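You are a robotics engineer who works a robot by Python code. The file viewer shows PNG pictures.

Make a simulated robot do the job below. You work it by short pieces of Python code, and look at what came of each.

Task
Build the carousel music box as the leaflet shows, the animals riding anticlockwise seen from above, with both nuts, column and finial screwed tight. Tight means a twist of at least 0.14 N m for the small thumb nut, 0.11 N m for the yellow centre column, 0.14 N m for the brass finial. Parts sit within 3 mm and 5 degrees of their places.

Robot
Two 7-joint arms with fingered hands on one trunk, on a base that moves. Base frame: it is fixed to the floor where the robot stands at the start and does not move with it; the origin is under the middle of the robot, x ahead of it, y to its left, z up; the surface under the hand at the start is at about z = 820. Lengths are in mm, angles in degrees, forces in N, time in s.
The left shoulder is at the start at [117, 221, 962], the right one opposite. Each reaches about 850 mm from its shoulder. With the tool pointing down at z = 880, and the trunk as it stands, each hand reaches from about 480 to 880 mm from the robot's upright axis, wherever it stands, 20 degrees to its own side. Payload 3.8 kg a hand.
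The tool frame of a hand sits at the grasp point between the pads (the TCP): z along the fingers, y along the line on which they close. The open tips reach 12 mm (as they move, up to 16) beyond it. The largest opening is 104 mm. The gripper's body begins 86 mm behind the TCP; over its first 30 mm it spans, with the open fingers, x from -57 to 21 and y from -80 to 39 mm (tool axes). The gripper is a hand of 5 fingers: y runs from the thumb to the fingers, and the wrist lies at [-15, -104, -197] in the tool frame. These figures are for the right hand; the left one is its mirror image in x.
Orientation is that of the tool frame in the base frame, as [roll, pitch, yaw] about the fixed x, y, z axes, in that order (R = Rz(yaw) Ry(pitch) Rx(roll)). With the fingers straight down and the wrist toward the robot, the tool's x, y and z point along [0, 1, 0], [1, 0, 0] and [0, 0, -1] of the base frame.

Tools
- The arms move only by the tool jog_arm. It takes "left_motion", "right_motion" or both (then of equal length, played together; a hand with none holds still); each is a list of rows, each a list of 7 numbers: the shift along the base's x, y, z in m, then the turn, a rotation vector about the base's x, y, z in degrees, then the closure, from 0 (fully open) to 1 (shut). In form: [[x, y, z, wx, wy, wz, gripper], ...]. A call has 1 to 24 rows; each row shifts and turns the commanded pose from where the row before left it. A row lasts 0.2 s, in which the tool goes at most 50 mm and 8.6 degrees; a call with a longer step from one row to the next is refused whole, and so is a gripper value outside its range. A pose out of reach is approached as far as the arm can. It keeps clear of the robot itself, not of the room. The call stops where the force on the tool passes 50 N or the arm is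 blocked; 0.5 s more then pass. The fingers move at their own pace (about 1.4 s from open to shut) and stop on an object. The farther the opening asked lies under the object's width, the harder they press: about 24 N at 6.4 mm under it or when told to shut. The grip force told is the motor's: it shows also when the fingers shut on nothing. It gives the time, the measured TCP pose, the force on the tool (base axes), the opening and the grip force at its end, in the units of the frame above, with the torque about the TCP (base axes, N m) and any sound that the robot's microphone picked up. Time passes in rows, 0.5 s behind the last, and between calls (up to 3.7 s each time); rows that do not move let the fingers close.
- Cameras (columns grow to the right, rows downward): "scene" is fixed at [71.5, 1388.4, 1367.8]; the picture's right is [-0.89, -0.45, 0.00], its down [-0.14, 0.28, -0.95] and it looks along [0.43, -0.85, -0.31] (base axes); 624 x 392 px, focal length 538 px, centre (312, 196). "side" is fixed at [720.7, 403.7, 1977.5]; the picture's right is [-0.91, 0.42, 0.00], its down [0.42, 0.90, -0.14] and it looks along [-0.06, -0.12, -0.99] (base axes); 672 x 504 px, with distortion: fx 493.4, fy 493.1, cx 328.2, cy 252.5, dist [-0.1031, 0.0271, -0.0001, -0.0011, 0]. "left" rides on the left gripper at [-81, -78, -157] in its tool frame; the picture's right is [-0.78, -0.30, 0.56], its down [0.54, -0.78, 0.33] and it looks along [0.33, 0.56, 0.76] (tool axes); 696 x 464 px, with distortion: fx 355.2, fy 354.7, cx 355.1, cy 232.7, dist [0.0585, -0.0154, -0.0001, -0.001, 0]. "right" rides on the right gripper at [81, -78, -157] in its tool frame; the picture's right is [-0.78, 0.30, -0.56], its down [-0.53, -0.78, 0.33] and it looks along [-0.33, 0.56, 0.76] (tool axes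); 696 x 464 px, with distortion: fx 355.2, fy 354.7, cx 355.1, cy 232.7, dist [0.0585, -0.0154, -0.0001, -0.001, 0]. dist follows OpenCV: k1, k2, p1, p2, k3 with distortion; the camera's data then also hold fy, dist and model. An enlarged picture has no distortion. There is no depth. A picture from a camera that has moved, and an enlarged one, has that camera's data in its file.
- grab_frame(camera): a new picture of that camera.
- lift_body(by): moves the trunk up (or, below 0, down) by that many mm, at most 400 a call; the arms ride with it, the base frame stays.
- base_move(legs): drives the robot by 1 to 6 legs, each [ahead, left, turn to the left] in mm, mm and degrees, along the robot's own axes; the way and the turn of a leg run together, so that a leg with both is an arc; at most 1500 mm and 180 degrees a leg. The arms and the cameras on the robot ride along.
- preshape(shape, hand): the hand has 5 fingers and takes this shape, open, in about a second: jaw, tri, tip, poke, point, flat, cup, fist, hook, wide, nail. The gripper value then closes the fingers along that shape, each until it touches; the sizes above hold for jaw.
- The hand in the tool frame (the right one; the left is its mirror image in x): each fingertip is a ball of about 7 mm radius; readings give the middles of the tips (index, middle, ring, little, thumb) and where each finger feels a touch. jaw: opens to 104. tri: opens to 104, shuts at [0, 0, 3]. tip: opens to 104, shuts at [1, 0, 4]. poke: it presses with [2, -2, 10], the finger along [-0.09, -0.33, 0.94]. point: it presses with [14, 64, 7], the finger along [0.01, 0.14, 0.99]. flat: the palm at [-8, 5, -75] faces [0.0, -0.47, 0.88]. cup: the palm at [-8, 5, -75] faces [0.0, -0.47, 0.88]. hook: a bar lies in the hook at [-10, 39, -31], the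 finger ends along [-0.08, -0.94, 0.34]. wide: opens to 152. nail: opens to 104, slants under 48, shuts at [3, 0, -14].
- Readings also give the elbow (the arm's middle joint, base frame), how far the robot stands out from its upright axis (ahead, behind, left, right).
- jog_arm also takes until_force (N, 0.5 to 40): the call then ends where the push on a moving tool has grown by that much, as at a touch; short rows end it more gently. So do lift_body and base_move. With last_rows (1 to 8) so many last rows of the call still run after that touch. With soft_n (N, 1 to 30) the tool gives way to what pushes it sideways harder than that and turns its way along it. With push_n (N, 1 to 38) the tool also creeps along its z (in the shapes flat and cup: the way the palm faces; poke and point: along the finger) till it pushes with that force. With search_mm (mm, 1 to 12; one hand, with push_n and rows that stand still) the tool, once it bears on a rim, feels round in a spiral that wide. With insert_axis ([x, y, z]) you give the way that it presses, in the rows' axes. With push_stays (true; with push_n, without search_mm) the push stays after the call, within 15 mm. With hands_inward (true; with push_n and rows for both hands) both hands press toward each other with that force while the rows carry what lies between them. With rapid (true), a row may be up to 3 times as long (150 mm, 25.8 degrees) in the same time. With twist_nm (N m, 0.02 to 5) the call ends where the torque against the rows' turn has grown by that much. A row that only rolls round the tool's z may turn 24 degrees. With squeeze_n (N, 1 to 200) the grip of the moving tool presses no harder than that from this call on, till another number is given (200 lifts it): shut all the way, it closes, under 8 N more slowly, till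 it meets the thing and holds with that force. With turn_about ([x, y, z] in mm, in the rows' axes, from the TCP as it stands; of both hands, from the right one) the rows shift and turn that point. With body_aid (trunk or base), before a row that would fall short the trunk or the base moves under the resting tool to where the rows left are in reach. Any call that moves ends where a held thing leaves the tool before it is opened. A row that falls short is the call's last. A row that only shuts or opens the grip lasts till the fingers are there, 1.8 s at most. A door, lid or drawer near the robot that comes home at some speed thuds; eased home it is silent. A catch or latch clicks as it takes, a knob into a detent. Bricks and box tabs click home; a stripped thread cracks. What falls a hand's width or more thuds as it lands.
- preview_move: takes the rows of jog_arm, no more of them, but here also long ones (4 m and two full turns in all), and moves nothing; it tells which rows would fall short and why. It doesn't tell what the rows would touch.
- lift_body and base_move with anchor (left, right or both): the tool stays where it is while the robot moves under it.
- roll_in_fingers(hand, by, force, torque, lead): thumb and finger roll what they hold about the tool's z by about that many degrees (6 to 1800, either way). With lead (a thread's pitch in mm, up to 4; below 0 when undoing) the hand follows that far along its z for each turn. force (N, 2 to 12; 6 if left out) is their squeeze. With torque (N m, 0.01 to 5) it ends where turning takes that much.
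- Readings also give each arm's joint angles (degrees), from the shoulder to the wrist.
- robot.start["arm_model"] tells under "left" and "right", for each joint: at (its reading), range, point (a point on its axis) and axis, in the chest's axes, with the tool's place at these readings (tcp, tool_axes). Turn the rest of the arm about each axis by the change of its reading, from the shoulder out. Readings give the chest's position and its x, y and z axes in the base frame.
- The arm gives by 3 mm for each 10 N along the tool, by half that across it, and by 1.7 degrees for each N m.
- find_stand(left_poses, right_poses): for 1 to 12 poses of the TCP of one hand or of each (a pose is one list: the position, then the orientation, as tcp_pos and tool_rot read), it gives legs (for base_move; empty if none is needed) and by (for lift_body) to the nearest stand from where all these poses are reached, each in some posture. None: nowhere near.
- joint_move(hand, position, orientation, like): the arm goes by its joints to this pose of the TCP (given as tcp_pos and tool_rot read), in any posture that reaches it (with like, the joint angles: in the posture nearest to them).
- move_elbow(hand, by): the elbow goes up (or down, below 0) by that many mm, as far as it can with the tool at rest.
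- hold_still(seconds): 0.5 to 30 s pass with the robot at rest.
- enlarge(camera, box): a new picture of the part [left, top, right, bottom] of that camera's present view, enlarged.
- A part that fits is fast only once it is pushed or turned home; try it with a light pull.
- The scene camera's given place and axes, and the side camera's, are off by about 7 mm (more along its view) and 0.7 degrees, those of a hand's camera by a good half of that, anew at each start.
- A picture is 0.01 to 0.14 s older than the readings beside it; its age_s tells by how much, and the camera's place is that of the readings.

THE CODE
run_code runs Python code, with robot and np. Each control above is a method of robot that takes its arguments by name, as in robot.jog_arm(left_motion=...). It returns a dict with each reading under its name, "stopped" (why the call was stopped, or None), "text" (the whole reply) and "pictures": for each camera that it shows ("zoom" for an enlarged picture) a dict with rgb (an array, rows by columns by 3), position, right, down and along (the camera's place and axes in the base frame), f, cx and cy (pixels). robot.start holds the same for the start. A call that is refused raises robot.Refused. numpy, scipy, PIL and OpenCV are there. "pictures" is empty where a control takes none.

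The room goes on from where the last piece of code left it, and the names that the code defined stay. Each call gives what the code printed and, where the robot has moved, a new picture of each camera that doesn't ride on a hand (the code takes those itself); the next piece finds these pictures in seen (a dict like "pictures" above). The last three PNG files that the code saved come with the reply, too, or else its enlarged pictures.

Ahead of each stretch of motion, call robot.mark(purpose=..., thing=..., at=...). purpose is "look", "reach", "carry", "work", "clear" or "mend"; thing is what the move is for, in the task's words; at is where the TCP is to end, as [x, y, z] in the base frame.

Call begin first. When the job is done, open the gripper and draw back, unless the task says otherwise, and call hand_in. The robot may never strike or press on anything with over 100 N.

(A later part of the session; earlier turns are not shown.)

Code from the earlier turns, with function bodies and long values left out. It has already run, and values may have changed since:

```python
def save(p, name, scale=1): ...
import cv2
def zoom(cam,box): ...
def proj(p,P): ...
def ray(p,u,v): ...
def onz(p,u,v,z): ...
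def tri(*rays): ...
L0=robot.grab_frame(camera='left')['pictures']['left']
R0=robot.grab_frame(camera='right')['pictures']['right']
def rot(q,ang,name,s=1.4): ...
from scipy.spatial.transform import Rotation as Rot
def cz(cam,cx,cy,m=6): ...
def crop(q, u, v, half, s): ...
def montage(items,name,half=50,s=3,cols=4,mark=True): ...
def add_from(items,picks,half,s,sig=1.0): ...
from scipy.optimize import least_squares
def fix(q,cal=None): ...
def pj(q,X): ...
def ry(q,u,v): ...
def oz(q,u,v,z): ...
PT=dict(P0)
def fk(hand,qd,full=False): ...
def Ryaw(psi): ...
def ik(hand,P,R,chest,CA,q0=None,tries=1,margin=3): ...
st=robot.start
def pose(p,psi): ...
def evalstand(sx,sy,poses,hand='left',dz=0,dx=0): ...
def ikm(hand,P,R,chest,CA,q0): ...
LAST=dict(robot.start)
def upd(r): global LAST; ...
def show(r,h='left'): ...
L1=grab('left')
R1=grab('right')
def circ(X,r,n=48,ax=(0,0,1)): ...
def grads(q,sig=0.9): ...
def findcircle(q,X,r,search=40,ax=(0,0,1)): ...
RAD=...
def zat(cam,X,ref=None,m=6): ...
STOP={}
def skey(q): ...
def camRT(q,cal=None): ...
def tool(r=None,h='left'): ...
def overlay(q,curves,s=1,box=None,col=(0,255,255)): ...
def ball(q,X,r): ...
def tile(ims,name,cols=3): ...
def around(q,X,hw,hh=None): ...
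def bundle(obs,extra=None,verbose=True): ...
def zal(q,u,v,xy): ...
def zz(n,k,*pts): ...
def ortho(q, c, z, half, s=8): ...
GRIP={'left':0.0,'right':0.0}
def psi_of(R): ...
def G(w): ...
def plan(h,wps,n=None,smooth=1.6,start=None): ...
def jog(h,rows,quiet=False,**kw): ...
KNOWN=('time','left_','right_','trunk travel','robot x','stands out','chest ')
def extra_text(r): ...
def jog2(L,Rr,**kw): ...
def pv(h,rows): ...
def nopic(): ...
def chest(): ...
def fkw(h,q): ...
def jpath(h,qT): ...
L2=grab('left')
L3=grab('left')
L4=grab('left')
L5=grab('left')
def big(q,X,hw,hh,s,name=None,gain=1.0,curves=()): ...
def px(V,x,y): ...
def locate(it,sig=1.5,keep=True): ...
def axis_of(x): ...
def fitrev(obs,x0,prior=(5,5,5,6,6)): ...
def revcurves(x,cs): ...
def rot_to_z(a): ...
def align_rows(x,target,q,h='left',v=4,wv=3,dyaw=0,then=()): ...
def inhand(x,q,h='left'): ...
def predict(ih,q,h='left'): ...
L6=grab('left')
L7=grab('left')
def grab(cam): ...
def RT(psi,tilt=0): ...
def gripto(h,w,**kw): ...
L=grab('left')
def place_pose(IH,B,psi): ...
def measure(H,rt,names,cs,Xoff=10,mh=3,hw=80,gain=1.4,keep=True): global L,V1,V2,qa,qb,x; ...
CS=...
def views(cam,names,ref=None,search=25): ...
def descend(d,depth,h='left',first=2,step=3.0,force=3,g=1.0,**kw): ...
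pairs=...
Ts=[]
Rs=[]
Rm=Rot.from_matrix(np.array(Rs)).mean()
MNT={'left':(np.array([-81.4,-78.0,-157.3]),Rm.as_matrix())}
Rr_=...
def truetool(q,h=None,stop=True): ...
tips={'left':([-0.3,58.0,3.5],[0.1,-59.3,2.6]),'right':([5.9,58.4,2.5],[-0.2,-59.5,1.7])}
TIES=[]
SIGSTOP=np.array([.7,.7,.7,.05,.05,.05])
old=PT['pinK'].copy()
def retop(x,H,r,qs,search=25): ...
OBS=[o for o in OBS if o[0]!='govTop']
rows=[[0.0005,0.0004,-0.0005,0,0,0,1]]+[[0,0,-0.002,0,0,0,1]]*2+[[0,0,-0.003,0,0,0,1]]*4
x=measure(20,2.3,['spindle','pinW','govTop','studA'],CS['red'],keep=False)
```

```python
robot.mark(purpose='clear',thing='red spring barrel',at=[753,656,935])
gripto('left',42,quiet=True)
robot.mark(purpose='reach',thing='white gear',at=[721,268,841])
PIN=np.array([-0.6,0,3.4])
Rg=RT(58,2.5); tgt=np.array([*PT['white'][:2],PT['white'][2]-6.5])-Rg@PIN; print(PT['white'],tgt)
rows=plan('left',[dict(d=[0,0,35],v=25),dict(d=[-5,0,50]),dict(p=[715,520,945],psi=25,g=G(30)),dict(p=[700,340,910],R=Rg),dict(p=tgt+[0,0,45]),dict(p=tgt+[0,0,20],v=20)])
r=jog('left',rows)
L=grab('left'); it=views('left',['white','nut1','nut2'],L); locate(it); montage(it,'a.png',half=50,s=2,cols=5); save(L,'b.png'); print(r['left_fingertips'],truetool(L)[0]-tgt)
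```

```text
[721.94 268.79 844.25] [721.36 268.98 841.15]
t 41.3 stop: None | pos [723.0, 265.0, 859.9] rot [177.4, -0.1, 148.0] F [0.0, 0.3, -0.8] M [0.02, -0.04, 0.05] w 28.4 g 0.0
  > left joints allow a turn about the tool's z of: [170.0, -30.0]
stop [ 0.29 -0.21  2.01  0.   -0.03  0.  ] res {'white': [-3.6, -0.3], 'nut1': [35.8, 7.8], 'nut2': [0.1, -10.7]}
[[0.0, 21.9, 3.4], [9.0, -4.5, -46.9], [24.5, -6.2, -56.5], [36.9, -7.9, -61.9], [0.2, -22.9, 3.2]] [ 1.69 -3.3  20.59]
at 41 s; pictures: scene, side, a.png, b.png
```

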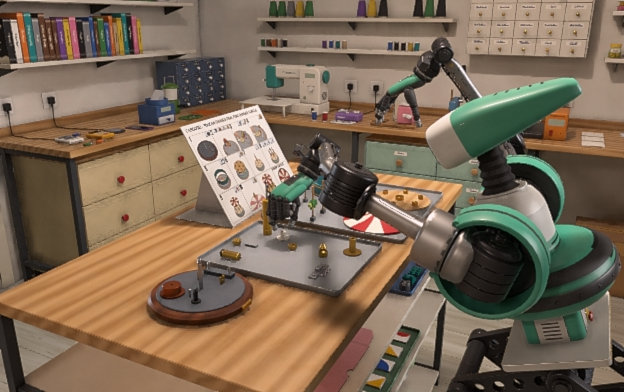

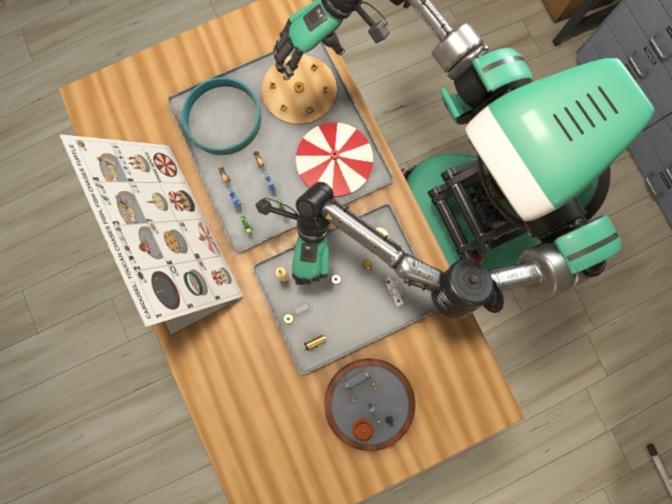

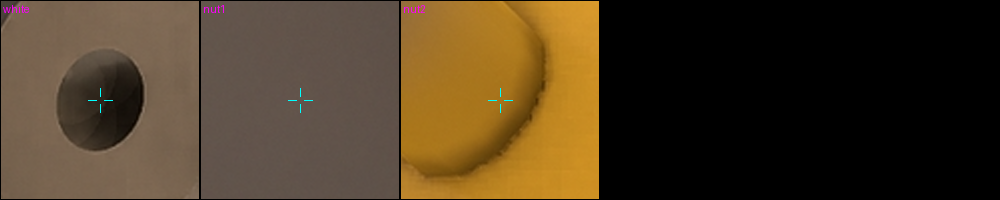

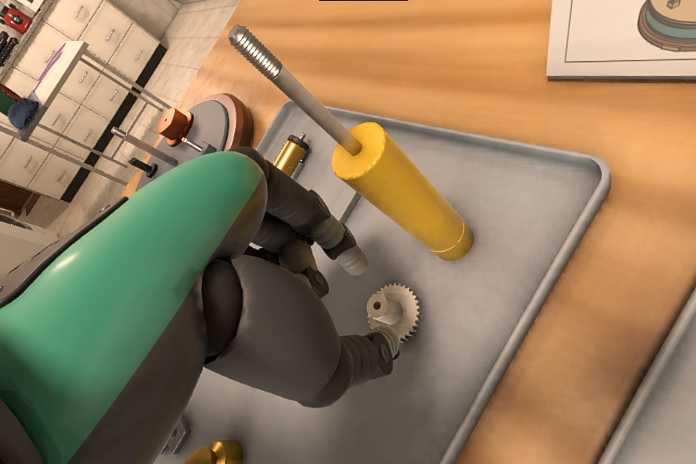

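```python
OBS=[o for o in OBS if skey(o[1])!=skey(L)]
def locate(it,sig=1.5,keep=False):
    q0=it[0][1]; k=skey(q0); it=list(it)
    while True:
        def f(s):
            STOP[k]=s; return np.concatenate([(pj(q,PT[n])[0]-[u,v])/sig for n,q,u,v in it]+[s/SIGSTOP])
        s=least_squares(f,np.zeros(6),loss='soft_l1',x_scale=SIGSTOP); f(s.x); e=np.linalg.norm(s.fun[:-6].reshape(-1,2),axis=1)*sig
        if e.max()>6 and len(it)>1: print('drop',it[e.argmax()][0],round(e.max())); it.pop(int(e.argmax()))
        else: break
    print('stop',s.x[:3],'res',{it[i][0]:round(float(e[i]),1) for i in range(len(it))})
    if keep and len(it)>=3:
        for n,q,u,v in it:
            if n not in NOBA: OBS.append((n,q,u,v,sig))
NOBA={'govTop','redTop','whiteTop'}
locate(it[:1]); p,R=truetool(L); print(p-tgt)
r=jog('left',plan('left',[dict(p=tgt+[0,0,10],R=Rg,v=12,g=G(25)),dict(p=tgt,v=10)],start=(p,R),smooth=1))
L=grab('left'); locate(views('left',['white'],L)); p,R=truetool(L); print(p-tgt, R.T@(tgt-p))
```

```text
stop [0.   1.07 0.48] res {'white': 0.3}
[ 1.32 -1.99 19.1 ]
t 42.3 stop: None | pos [720.6, 270.4, 841.3] rot [177.4, -0.1, 148.0] F [0.7, -0.5, -0.3] M [0.06, 0.0, -0.02] w 23.1 g 0.2
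  > left joints allow a turn about the tool's z of: [180.0, -30.0]
stop [-0.65  0.37  0.34] res {'white': 0.2}
[-1.58  1.56 -0.59] [-2.16 -0.46 -0.62]
at 42 s; pictures: scene, side, 295_zoom.png
```

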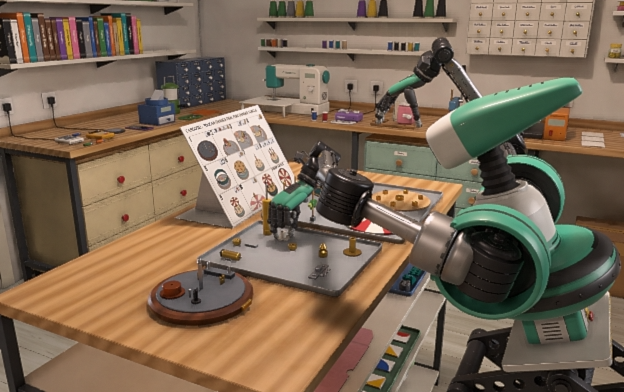

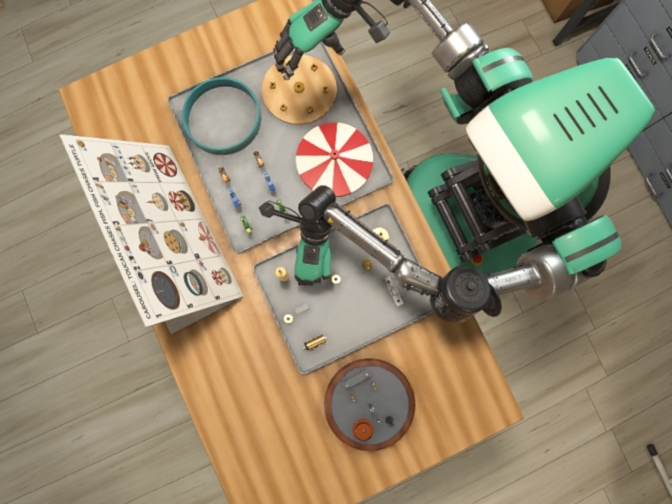

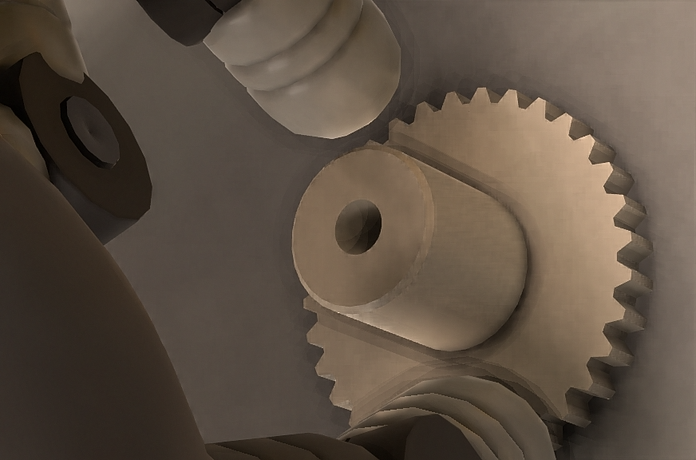

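```python
CMD={'left':None,'right':None}
CMD['left']=(p.copy(),R.copy())
def jog(h,rows,quiet=False,**kw):
    for i in range(0,len(rows),24):
        rr=rows[i:i+24]; r=upd(robot.jog_arm(**{h+'_motion':rr},**kw)); GRIP[h]=rr[-1][6]
        if r['stopped'] or CMD[h] is None or 'push_n' in kw: CMD[h]=tool(h=h)
        else:
            P_,R_=CMD[h]
            for w in rr: P_=P_+1000*np.array(w[:3]); R_=Rot.from_rotvec(np.radians(w[3:6])).as_matrix()@R_
            CMD[h]=(P_,R_)
        if r['stopped']: break
    if not quiet: show(r,h); extra_text(r); print('  read-cmd',tool(h=h)[0]-CMD[h][0])
    return r
def extra_text(r):
    for l in r['text'].split('\n'):
        if l and (not l.startswith(KNOWN+('left joints','right joints','stopped in')) or 'touch' in l or (l.startswith('left_mean'))): print('  >',l)
d=(tgt-p)*0.85
r=jog('left',[[*(d/1000),0,0,0,G(24)],[0,0,0,0,0,0,1.0]],squeeze_n=10); print(r['left_fingertips'])
L=grab('left'); STOP.pop(skey(L),None); p,R=truetool(L); print('cam-cmd',p-CMD['left'][0])
qa=zat('left',PT['white'],L,m=6); qb=zat('scene',PT['white']); x=retop(np.r_[PT['white']-[0,0,20],0,0],20,2.3,[qa,qb]); IH=inhand(x,L); print(IH)
cs=revcurves(x,CS['white']); qa=zat('left',PT['white']-[0,0,10],L,m=4)
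tile([big(qa,PT['white']-[0,0,10],200,150,1.5,gain=1.4,curves=cs)[0],big(qb,PT['white']-[0,0,10],60,45,5,gain=1.4,curves=cs)[0]],'b.png')
```

```text
t 43.8 stop: None | pos [720.9, 269.5, 842.7] rot [177.4, -0.1, 148.0] F [-0.5, -0.1, -0.4] M [0.02, 0.0, 0.02] w 8.1 g 10.1
  > left_touch: [[-0.9, 5.2, 3.9], -, -, -, [0.2, -8.8, 3.5]]
  read-cmd [-0.22  0.29  1.64]
[[-1.7, 8.9, 3.8], [7.7, -4.1, -52.3], [23.4, -7.1, -59.8], [36.1, -8.1, -65.8], [0.3, -13.5, 2.6]]
cam-cmd [-0.13 -0.54  1.12]
top shift [-1.3  -3.35  3.15] [0.23, 0.23]
(array([-1.43, -3.58, 14.63]), array([ 0.  ,  0.04, -1.  ]))
at 44 s; pictures: scene, side, b.png
```

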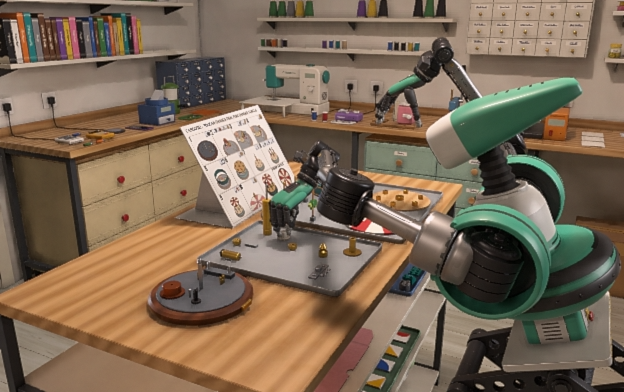

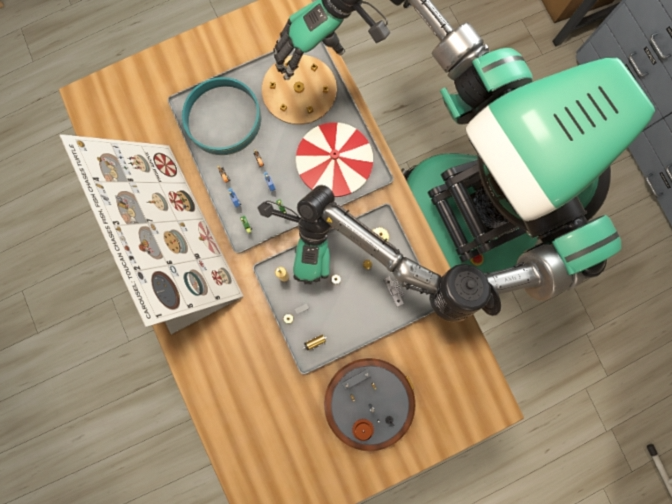

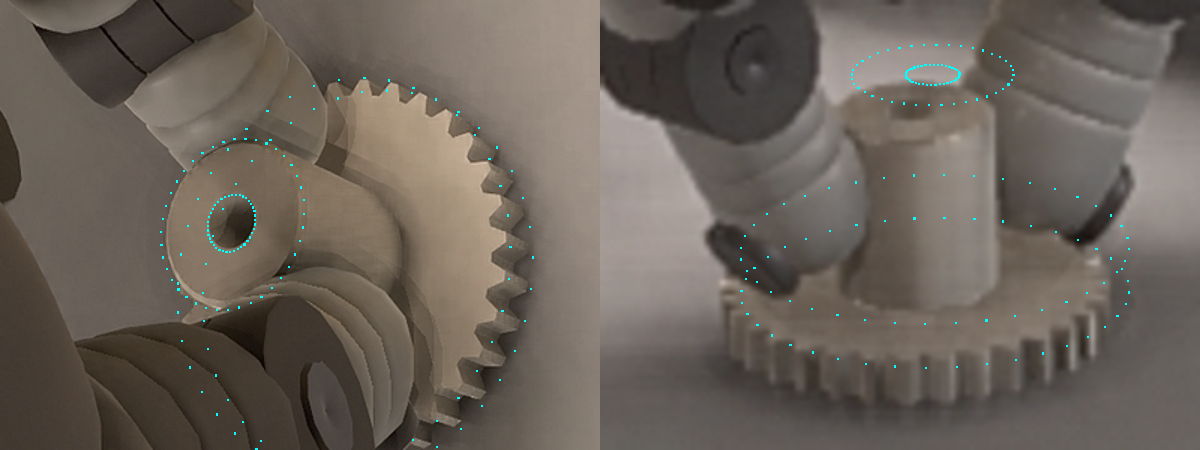

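```python
def findcircle(q,X,r,search=40,ax=(0,0,1),dark=False):
    gx,gy=grads(q); E=pj(q,circ(X,r,ax=ax)); c=pj(q,X)[0]
    T=np.roll(E,-1,0)-np.roll(E,1,0); N=np.stack([T[:,1],-T[:,0]],1); N/=np.linalg.norm(N,axis=1)[:,None]
    if ((E-c)*N).sum()<0: N=-N
    def score(D):
        mx=(E[None,:,0]+D[:,None,0]-.5).astype(np.float32); my=(E[None,:,1]+D[:,None,1]-.5).astype(np.float32)
        a=cv2.remap(gx,mx,my,cv2.INTER_LINEAR); b=cv2.remap(gy,mx,my,cv2.INTER_LINEAR)
        g_=a*N[None,:,0,None]+b*N[None,:,1,None]
        al=g_.sum(2)/1.7 if dark else np.linalg.norm(g_,axis=2); ac=np.linalg.norm(-a*N[None,:,1,None]+b*N[None,:,0,None],axis=2)
        return np.sqrt(np.maximum(al-0.7*ac,0)).mean(1)
    g=np.arange(-search,search+1,1.); D=np.stack(np.meshgrid(g,g),-1).reshape(-1,2); d=D[np.argmax(score(D))]
    g=np.arange(-1.5,1.51,.15); D=d+np.stack(np.meshgrid(g,g),-1).reshape(-1,2); s=score(D); d=D[np.argmax(s)]
    return c+d,float(s.max())
def retop(x,H,r,qs,search=25,dark=True):
    T=x[:3]+axis_of(x)*H; rays=[]
    for q in qs:
        (u,v),s=findcircle(q,T,r,search if q['cam'] in('left','right') else 9,ax=axis_of(x),dark=dark); rays.append(ry(q,u,v))
    T2,e=tri(*rays); print('top shift',T2-T,e); return np.r_[x[:3]+T2-T,x[3:]]
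qa=zat('left',PT['white'],L,m=6); x=retop(np.r_[PT['white']-[0,0,20],0,0],20,2.3,[qa,qb]); IH=inhand(x,L); print(IH)
assert abs(IH[0][2]-17.3)<2
robot.mark(purpose='carry',thing='white gear',at=[713,648,861])
PT['redTop']=PT['pinR']+[0,0,2.0]; RAD['redTop']=2.3
tp,Rp=place_pose(IH,PT['pinW']+[0,0,11.0],50)
r=jog('left',plan('left',[dict(d=[0,0,30],v=20),dict(p=[700,350,920]),dict(p=[700,520,955]),dict(p=[tp[0]-2,tp[1]-3,955],R=Rp),dict(p=tp+[0,0,20],v=30),dict(p=tp,v=12)],start=CMD['left']))
x=measure(20,2.3,['spindle','redTop','govTop','studA','studB'],CS['white'],mh=4,hw=60); print(x[:3]-PT['pinW'], 'cam-cmd',truetool(L)[0]-CMD['left'][0]); save(L,'a.png')
```

```text
top shift [-1.17 -1.16  0.65] [0.38, 0.38]
(array([-0.39, -1.78, 17.21]), array([ 0.  ,  0.04, -1.  ]))
t 47.5 stop: None | pos [713.5, 649.4, 890.8] rot [177.3, 0.4, 139.8] F [-0.4, 0.9, 0.4] M [0.0, 0.01, 0.0] w 6.3 g 9.9
  > left_touch: [[-1.5, 6.6, 3.4], -, -, -, [-0.2, -7.9, 2.8]]
  read-cmd [-0.55  0.12  0.58]
stop [-0.85 -0.06  0.64] res {'spindle': 4.4, 'redTop': 1.9, 'govTop': 4.4, 'studA': 0.5}
top shift [ 0.03 -0.05 -0.22] [0.02, 0.02]
x [714.42 649.06 872.59  -0.33   0.34]
[ 0.74  0.79 10.65] cam-cmd [ 0.61  0.94 -0.14]
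at 47 s; pictures: scene, side, b.png, a.png
```

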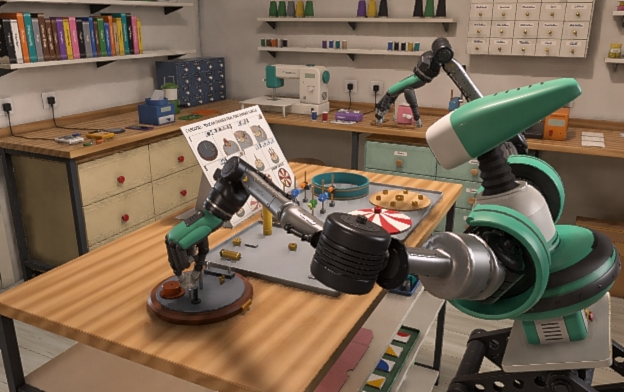

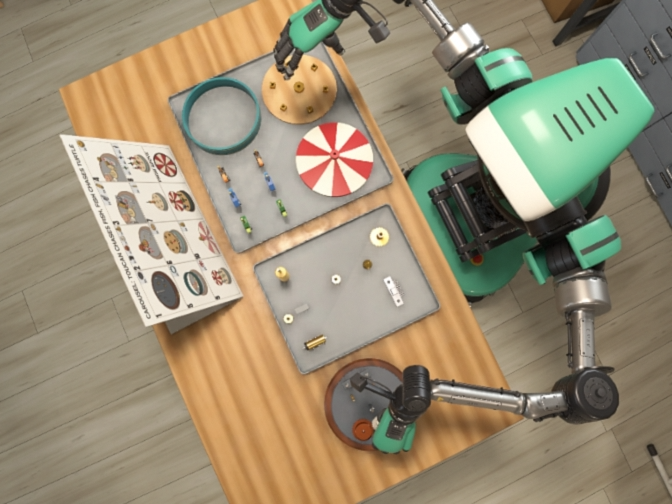

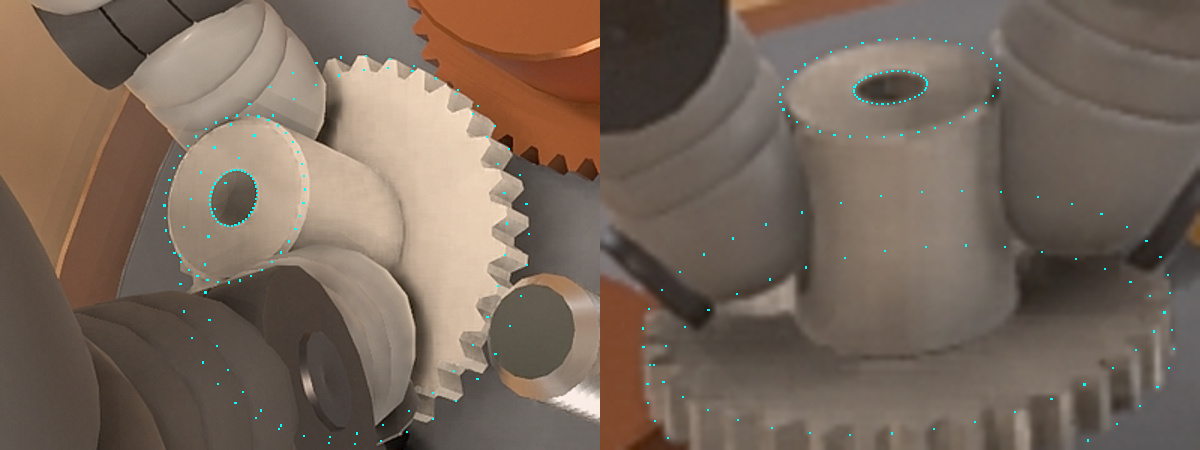

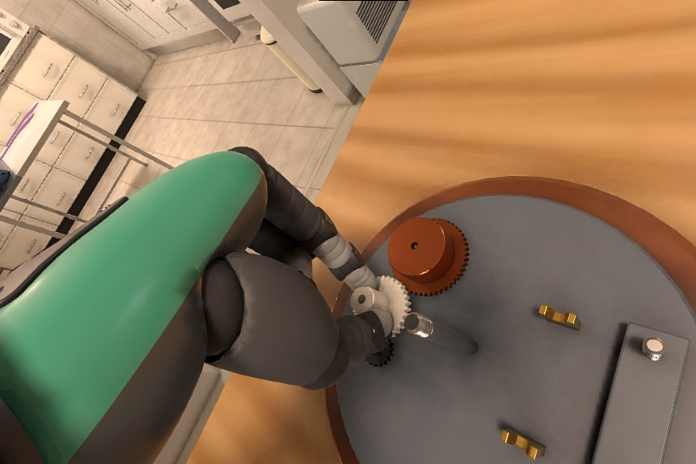

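```python
IH=inhand(x,L); d=PT['pinW']-x[:3]
rows=[[d[0]*.7/1000,d[1]*.7/1000,-0.003,0,0,0,1],[d[0]*.3/1000,d[1]*.3/1000,-0.004,0,0,0,1],[0,0,-0.003,0,0,0,1]]+[[0,0,-0.0017,0,0,0,1]]*3+[[0,0,-0.003,0,0,0,1]]*3+[[0,0,-0.0016,0,0,0,1]]*3
r=jog('left',rows,until_force=4.5)
x=measure(20,2.3,['spindle','redTop','govTop','studA','studB'],CS['white'],mh=4,hw=60); print(x[:3]-PT['pinW'], 'cam-cmd',truetool(L)[0]-CMD['left'][0])
```

```text
t 50.4 stop: None | pos [713.5, 647.6, 861.6] rot [177.3, 0.4, 139.8] F [-0.5, -0.8, -0.2] M [-0.02, -0.01, 0.03] w 6.0 g 9.9
  > left_touch: [[-0.4, 5.5, 3.2], -, -, -, [0.4, -8.5, 2.8]]
  read-cmd [ 0.19 -0.88  0.28]
drop govTop 31
stop [-0.05 -0.79  0.04] res {'spindle': 3.7, 'redTop': 4.0, 'studA': 1.1}
top shift [ 0.05  0.49 -0.58] [0.1, 0.1]
x [713.68 648.1  844.04  -0.23   0.18]
[ -0.    -0.18 -17.9 ] cam-cmd [0.59 0.23 0.8 ]
at 50 s; pictures: scene, side, b.png
```

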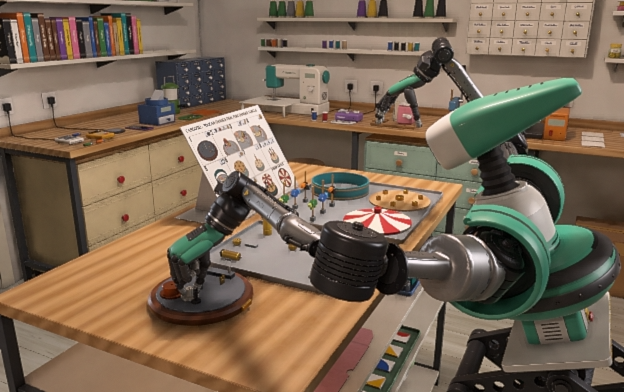

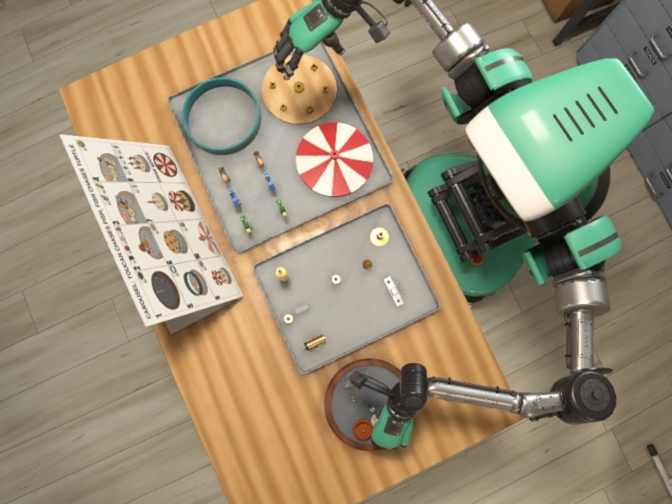

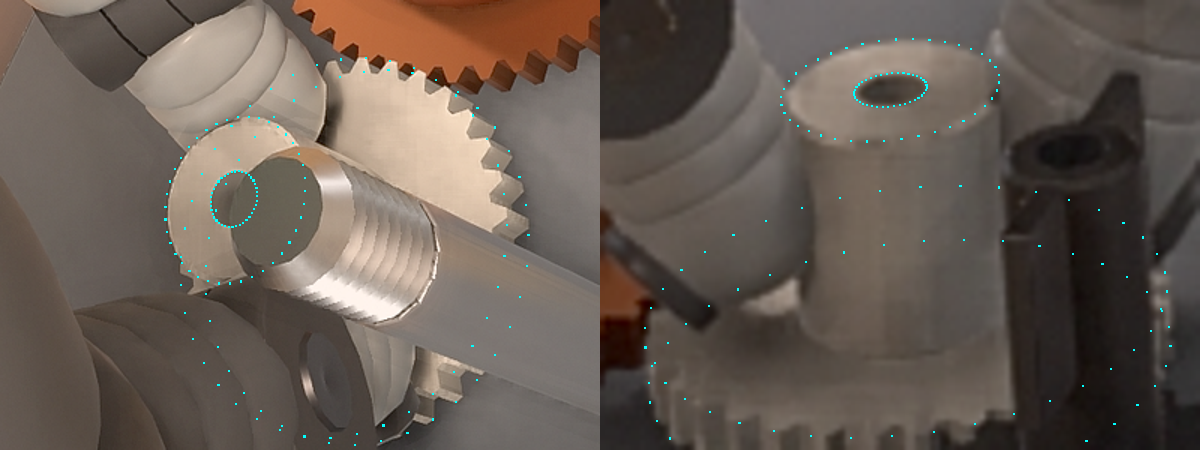

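```python
p,R=truetool(L)
def T2W(v): return p+np.atleast_2d(np.array(v,float))@R.T
qa=zat('left',T2W([0,0,-25])[0],L,m=2.2); qb=zat('scene',T2W([0,0,-35])[0],m=6)
axl=[T2W([[0,0,z] for z in np.arange(0,-71,-5.)])]
tips=[ball(qa,T2W(LAST['left_fingertips'][1])[0],7)]
a=dict(qa); a['rgb']=(255*(qa['rgb']/255.)**.6).astype(np.uint8); overlay(a,axl+tips,1.5).save('a.png')
b=dict(qb); b['rgb']=(255*(qb['rgb']/255.)**.6).astype(np.uint8); overlay(b,axl,1.6).save('b.png'); print(LAST['left_fingertips'])
```

```text
[[-0.8, 10.4, 4.0], [7.4, -1.5, -58.7], [25.0, -3.9, -65.9], [37.6, -5.3, -70.3], [0.0, -12.3, 3.1]]
at 50 s; pictures: a.png, b.png
```

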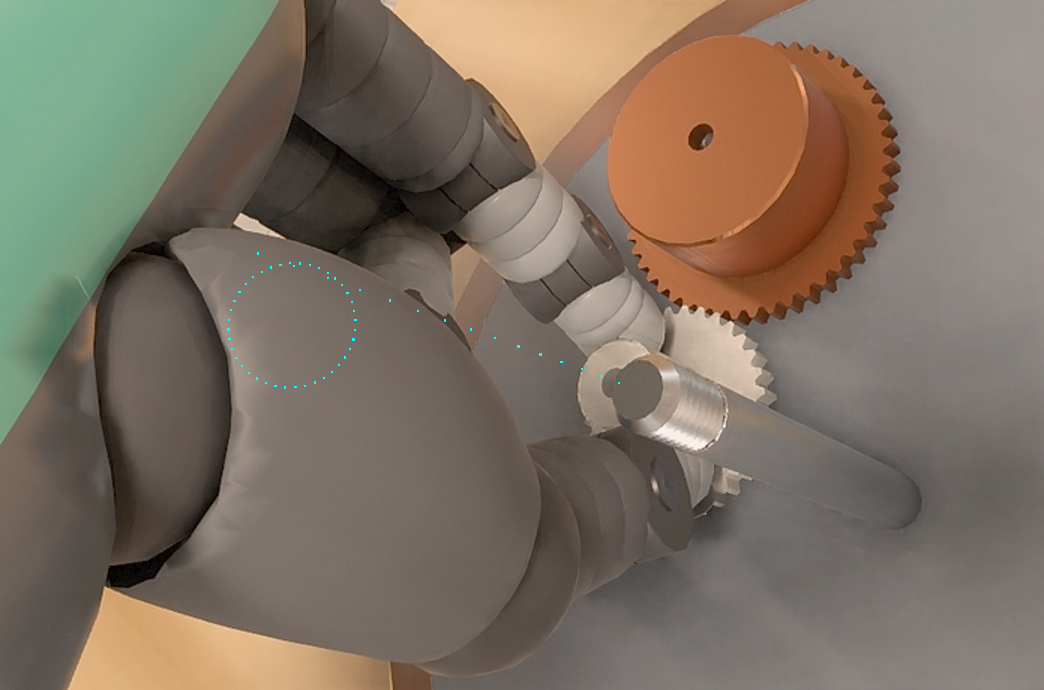

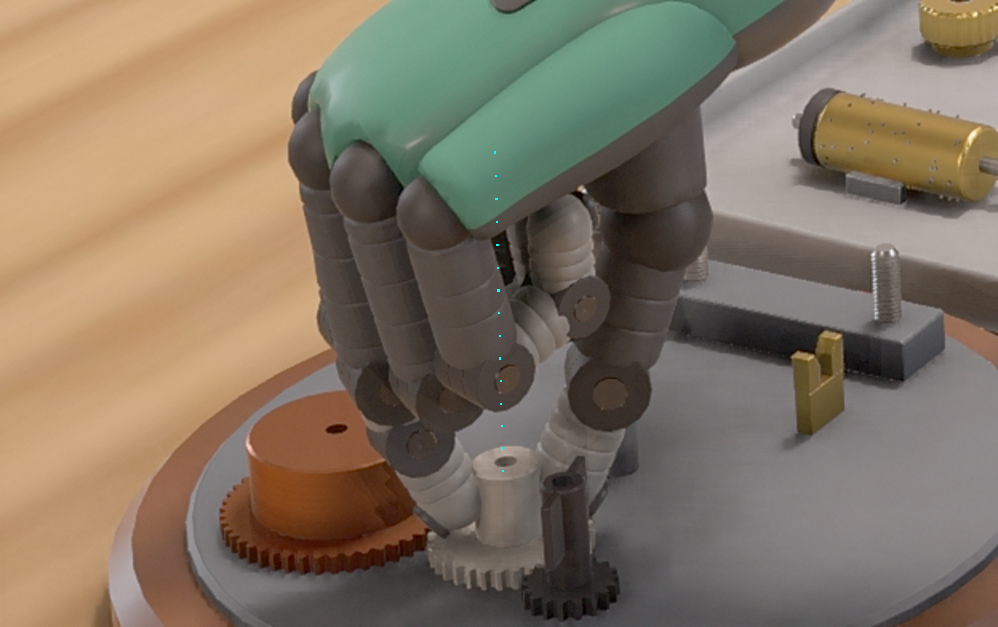

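```python
def ontool(q,u,v,x,p,R):
    o,d=ry(q,u,v); o=R.T@(o-p); d=R.T@d; return o+d*(x-o[0])/d[0]
print('thumb IP',ontool(qa,660/1.5,483/1.5,-9,p,R),ontool(qb,609/1.6,393/1.6,9,p,R),'thumb MCP',ontool(qb,662/1.6,228/1.6,0,p,R))
print('index DIP',ontool(qa,598/1.5,232/1.5,-11,p,R),ontool(qb,421/1.6,442/1.6,5,p,R),'index PIP',ontool(qa,505/1.5,122/1.5,-15,p,R))
robot.mark(purpose='clear',thing='white gear',at=[713,648,935])
gripto('left',19,quiet=True)
robot.mark(purpose='reach',thing='brass gear',at=[529,268,860])
Rg=RT(15,2.5); tgt=np.array([*PT['brass'][:2],PT['brass'][2]-5.5])-Rg@PIN; print(PT['brass'],tgt)
rows=plan('left',[dict(d=[0,0,30],v=20),dict(d=[0,0,55]),dict(p=[650,500,950],psi=35,g=G(32)),dict(p=[545,300,915],R=Rg),dict(p=tgt+[0,0,30],v=35),dict(p=tgt,v=12,g=G(28))],start=CMD['left'])
r=jog('left',rows); print(r['left_joint angles'])
L=grab('left'); it=views('left',['brass'],L); locate(it); p,R=truetool(L); print(p-tgt,R.T@(tgt-p)); save(L,'b.png'); montage(it,'a.png',half=70,s=1.5)
```

```text
thumb IP [ -9.   -22.71 -16.45] [  9.  -19.8 -18.8] thumb MCP [  0.   -32.81 -49.33]
index DIP [-11.    16.59 -12.53] [  5.    16.98 -11.62] index PIP [-15.    23.39 -36.87]
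[530.39 268.72 862.26] [530.09 269.26 860.16]
t 55.8 stop: None | pos [531.0, 268.6, 863.5] rot [177.7, 0.5, 104.7] F [-1.0, 0.1, -0.3] M [0.01, -0.03, 0.03] w 28.2 g 0.0
  read-cmd [ 0.91 -0.66  3.34]
[147.1, 21.5, -99.9, 123.6, 83.0, -91.5, 114.8]
stop [-0.5  -0.21 -0.31] res {'brass': 0.2}
[0.78 0.86 2.19] [-0.62 -1.06  2.15]
at 56 s; pictures: scene, side, b.png, a.png
```

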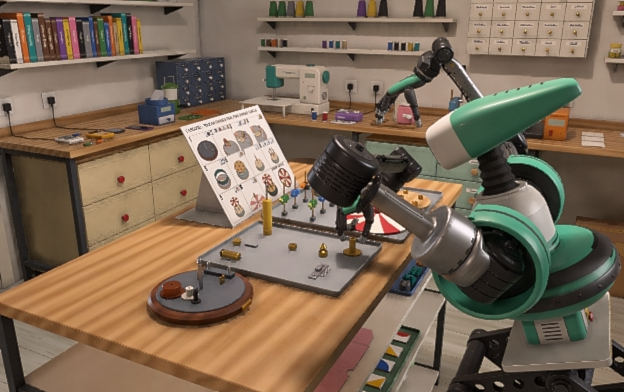

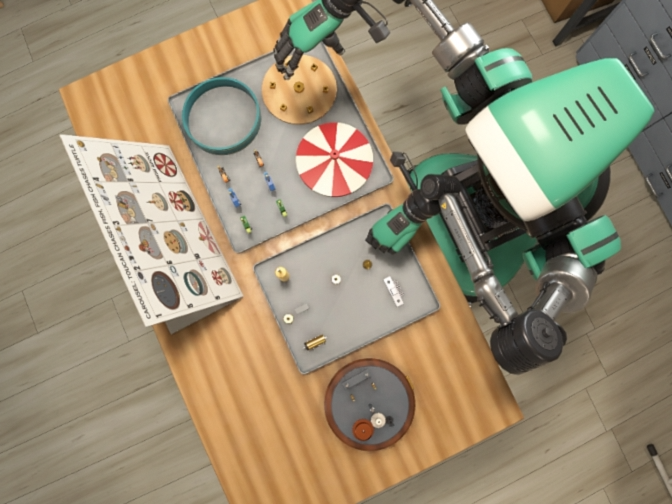

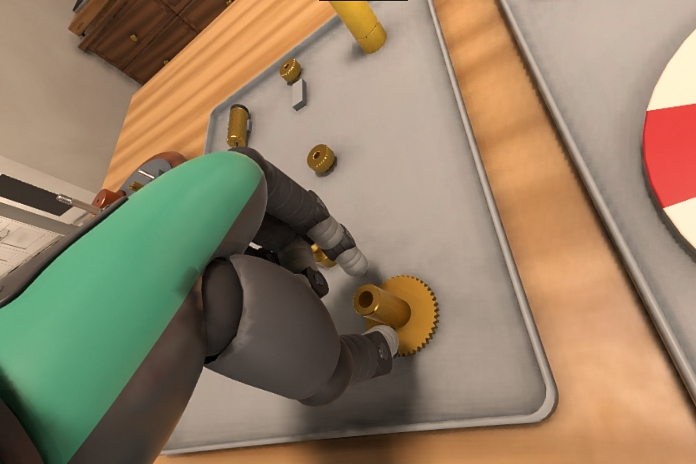

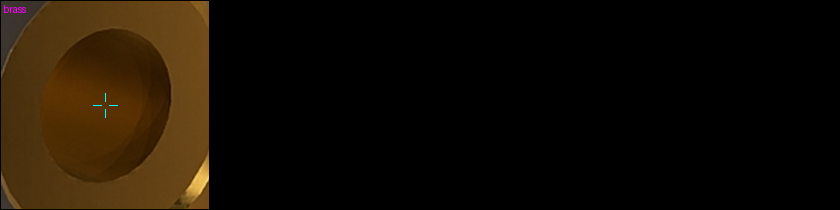

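```python
d=(tgt-p)*0.8
r=jog('left',[[*(d/1000),0,0,0,G(27)],[0,0,0,0,0,0,1.0]],squeeze_n=14); print(r['left_fingertips'])
L=grab('left'); it=views('left',['nut1','nut2','column'][:2],L); locate(it); p,R=truetool(L); print('cam-cmd',p-CMD['left'][0])
qa=zat('left',PT['brass'],L,m=6); (u,v),s_=findcircle(qa,PT['brass'],4.3,40,dark=True); T=oz(qa,u,v,PT['brass'][2]); x=np.r_[T-[0,0,38],0,0]; IH=inhand(x,L); print(T-PT['brass'],IH)
assert r['left_width']>5 and abs(IH[0][2]-36)<3
robot.mark(purpose='carry',thing='brass gear',at=[716,610,880])
PT['whiteTop']=PT['pinW']+[0,0,2.0]; RAD['whiteTop']=2.3
tp,Rp=place_pose(IH,PT['spindle']+[0,0,3.5],15)
r=jog('left',plan('left',[dict(d=[0,0,50],v=25),dict(p=[620,430,975]),dict(p=tp+[-2,-3,25],R=Rp),dict(p=tp,v=14)],start=CMD['left']))
x=measure(38,4.3,['redTop','govTop','whiteTop','studA','studB'],CS['brass'],Xoff=15,mh=2.6,hw=100); print(x[:3]-PT['spindle'], 'cam-cmd',truetool(L)[0]-CMD['left'][0]); save(L,'a.png')
```

```text
t 57.5 stop: None | pos [530.7, 267.6, 860.5] rot [177.7, 0.5, 104.7] F [-0.7, -0.7, -0.7] M [-0.01, -0.01, 0.05] w 11.5 g 14.0
  > left_touch: [[0.5, 9.0, 2.9], -, -, -, [0.0, -6.8, 3.5]]
  read-cmd [ 1.23 -0.97  2.09]
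[[-0.9, 11.7, 3.8], [8.9, -3.5, -52.6], [25.1, -7.2, -61.5], [35.5, -7.9, -67.1], [0.2, -12.6, 2.0]]
stop [-0.67 -0.06 -0.04] res {'nut1': 1.4, 'nut2': 1.3}
cam-cmd [1.49 0.71 1.38]
[1.57 0.38 0.  ] (array([-0.19, -0.51, 35.53]), array([-0.01,  0.04, -1.  ]))
t 61.2 stop: None | pos [714.4, 609.6, 950.8] rot [177.9, 0.5, 104.7] F [0.3, -0.6, -0.7] M [0.04, 0.01, -0.01] w 11.5 g 14.7
  > left_touch: [[-1.1, 7.9, 2.5], -, -, -, [0.3, -7.2, 2.3]]
  read-cmd [-0.38 -0.6   0.58]
drop whiteTop 26
drop redTop 12
stop [0.06 0.55 0.23] res {'govTop': 0.2, 'studA': 0.8, 'studB': 0.5}
top shift [ 0.16 -0.08 -0.16] [0.02, 0.02]
x [716.31 610.38 915.34   0.26   0.09]
[0.53 0.36 4.14] cam-cmd [0.54 0.5  0.8 ]
at 61 s; pictures: scene, side, b.png, a.png
```

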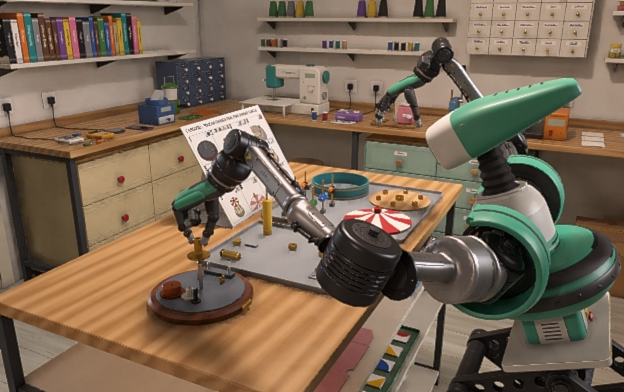

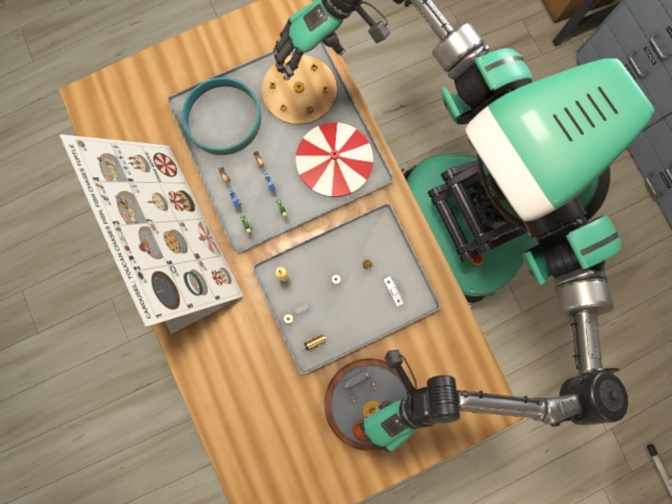

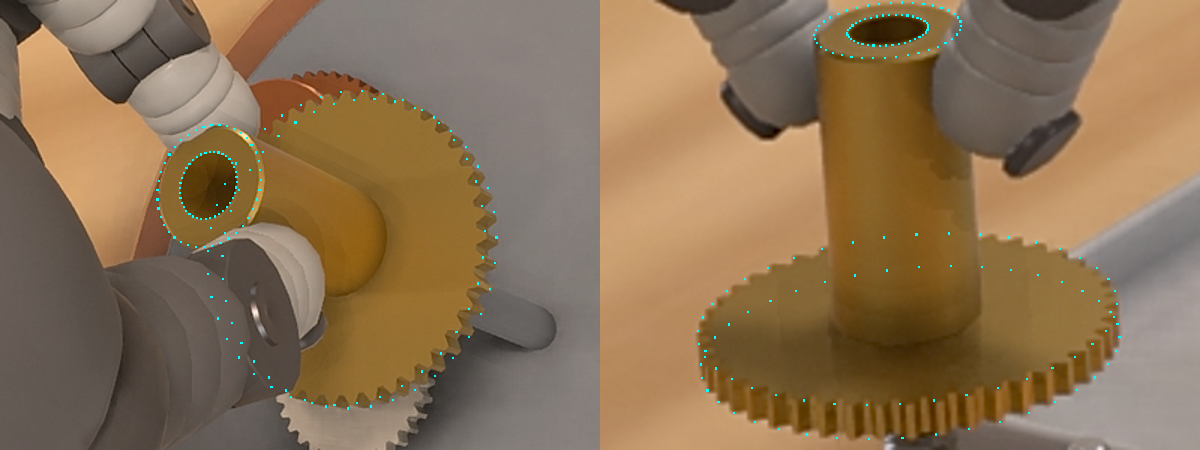

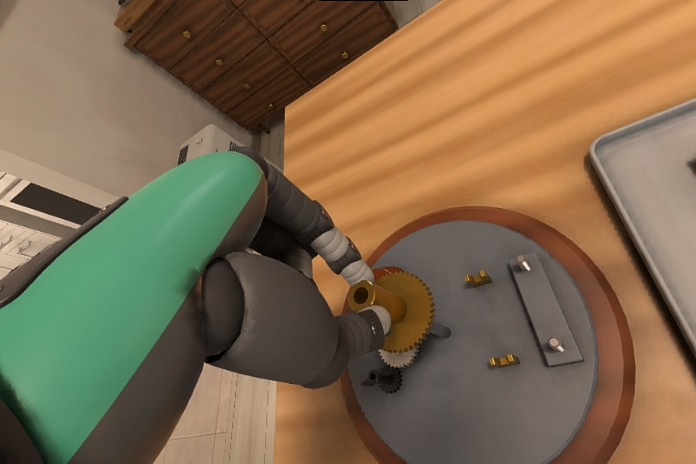

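```python
IH=inhand(x,L); d=PT['spindle']-x[:3]
rows=[[d[0]/1000,d[1]/1000,-0.0025,0,0,0,1]]+[[0,0,-0.002,0,0,0,1]]*3+[[0,0,-0.005,0,0,0,1]]*11+[[0,0,-0.002,0,0,0,1]]*4
r=jog('left',rows,until_force=5)
x=measure(38,4.3,['redTop','govTop','whiteTop','studA','studB'],CS['brass'],Xoff=15,mh=2.6,hw=100); print(x[:3]-PT['spindle'], 'cam-cmd',truetool(L)[0]-CMD['left'][0])
```

```text
t 65.3 stop: None | pos [714.0, 608.4, 878.6] rot [177.9, 0.5, 104.7] F [0.3, 1.0, 0.5] M [0.01, -0.03, 0.01] w 12.0 g 14.0
  > left_touch: [[-0.5, 8.0, 3.3], -, -, -, [-1.7, -6.9, 3.1]]
  read-cmd [-0.25 -1.45 -0.12]
drop govTop 23
drop whiteTop 8
stop [-0.13  1.36 -0.19] res {'redTop': 2.0, 'studA': 1.0, 'studB': 0.9}
top shift [ 0.04 -0.33  0.27] [0.01, 0.01]
x [715.95 609.72 843.96   0.27   0.22]
[  0.17  -0.3  -67.24] cam-cmd [0.66 0.61 0.66]
at 65 s; pictures: scene, side, b.png
```

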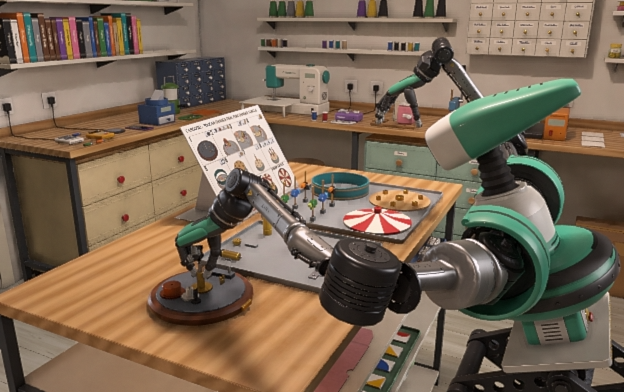

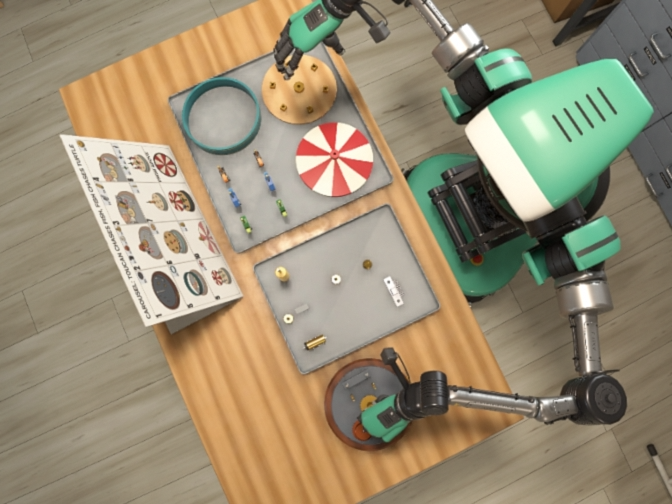

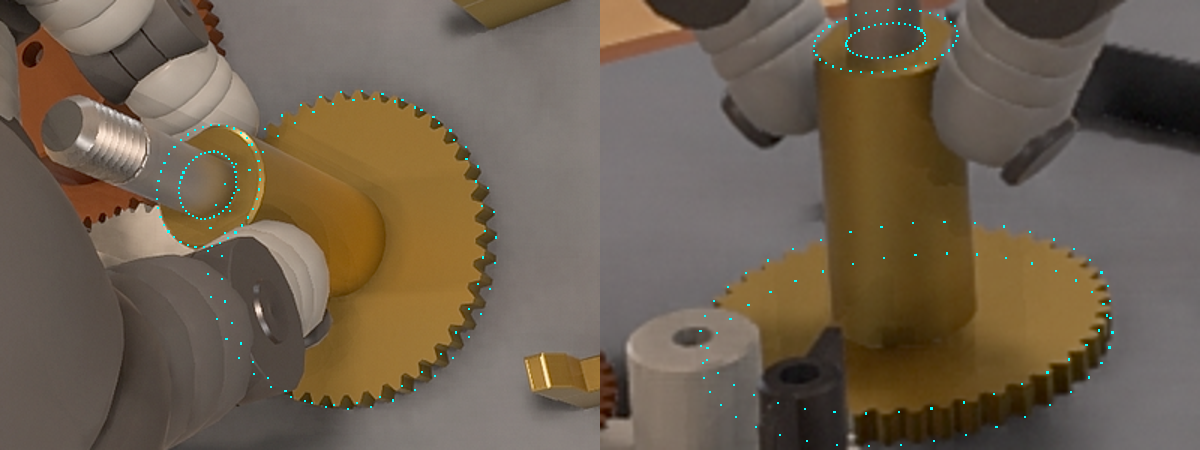

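```python
sm=(PT['studA']+PT['studB'])/2; HB=float(np.degrees(np.arctan2(*(PT['studA']-PT['studB'])[1::-1])))
CYLT=sm+[-1.49,31.17,855.3-870.7]; print(sm,HB,CYLT)
def Rz(a): return Rot.from_euler('z',a,degrees=True).as_matrix()
def Ry(a): return Rot.from_euler('y',a,degrees=True).as_matrix()
def Rx(a): return Rot.from_euler('x',a,degrees=True).as_matrix()
CYL=PT['cylE1']+[30.6,0.45,0]; print(CYL)
ortho(zat('side',CYL),CYL,CYL[2],40,8).save('a.png')
Rg=Rz(0.9)@Ry(-22)@RT(-90,2.0); tgt=CYL+Rz(0.9)@[-8,0,2.6]-Rg@PIN
wps=[dict(d=[0,0,8],g=G(26),v=8),dict(d=[0,0,50],v=25),dict(p=[715,560,965],psi=-15),dict(p=tgt+[-20,15,85],R=Rg,g=G(32)),dict(p=tgt+[0,0,40],v=35),dict(p=tgt+[0,0,16],v=15)]
rows=plan('left',wps,start=CMD['left']); print(len(rows)); pv('left',rows)
```

```text
[719.58 544.22 871.14] 3.304842163701385 [718.09 575.39 855.74]
[771.47 430.88 833.69]
22
every row is in reach
left fingertips at the last pose, as now bent (base frame): [[764.0, 418.0, 853.0], [749.0, 434.0, 913.0], [763.0, 436.0, 926.0], [772.0, 438.0, 935.0], [763.0, 442.0, 853.0]]
at 65 s; pictures: scene, side, a.png
```

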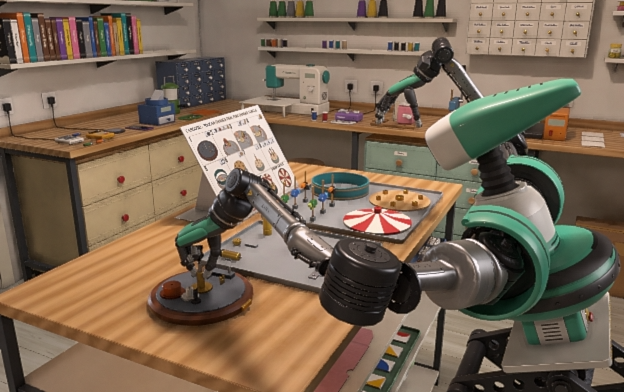

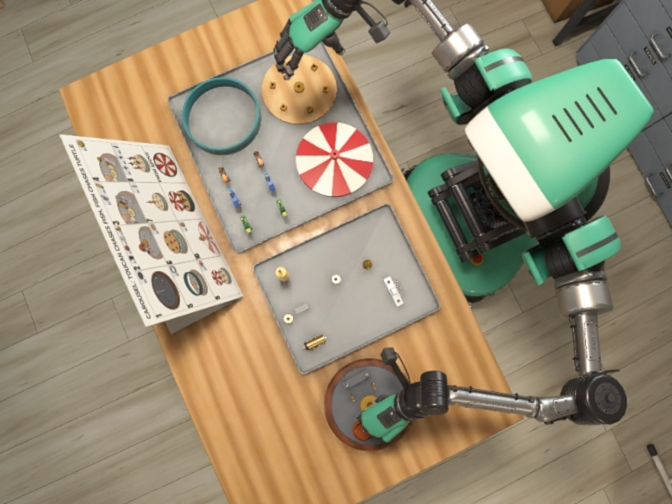

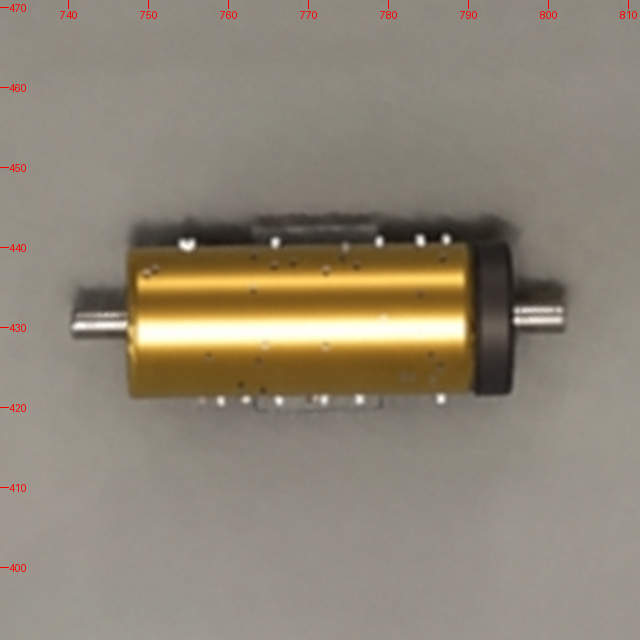

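```python
robot.mark(purpose='clear',thing='brass gear',at=[714,610,940])
gripto('left',25,quiet=True)
robot.mark(purpose='reach',thing='pinned cylinder',at=[float(v) for v in tgt])
wps=[dict(d=[0,0,65],v=28),dict(p=[715,560,965],psi=-15),dict(p=tgt+[-20,15,85],R=Rg,g=G(32)),dict(p=tgt+[0,0,40],v=35),dict(p=tgt+[0,0,16],v=15)]
r=jog('left',plan('left',wps,start=CMD['left'])); print(r['left_joint angles'],r['left_elbow'])
L=grab('left'); save(L,'b.png'); it=views('left',['nut1','nut2'],L); locate(it); p,R=truetool(L); print('cam-cmd',p-CMD['left'][0]); 
def cylcurves(C,ax): ax=np.array(ax); return [circ(C+ax*u,r_,24 if r_<3 else 40,ax) for u,r_ in [(-31,2),(-24,9.3),(24,9.6),(31,2)]]
qa=zat('left',CYL,L,m=4); overlay(qa,cylcurves(CYL,Rz(.9)[:,0])+[ball(qa,p+R@np.array(LAST['left_fingertips'][i]),7) for i in (0,4)],1.3).save('a.png')
```

```text
t 71.4 stop: None | pos [763.5, 431.3, 856.7] rot [178.2, -21.5, 0.8] F [-0.7, 0.6, -0.3] M [-0.01, 0.02, -0.04] w 30.5 g 0.0
  read-cmd [0.74 0.44 1.03]
[121.4, 45.8, -89.4, 77.3, 119.5, -61.8, -69.5] [416.0, 687.4, 991.8]
stop [ 1.06 -0.18 -0.67] res {'nut1': 1.4, 'nut2': 3.9}
cam-cmd [ 1.4  -0.41  0.47]
at 71 s; pictures: scene, side, b.png, a.png
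```

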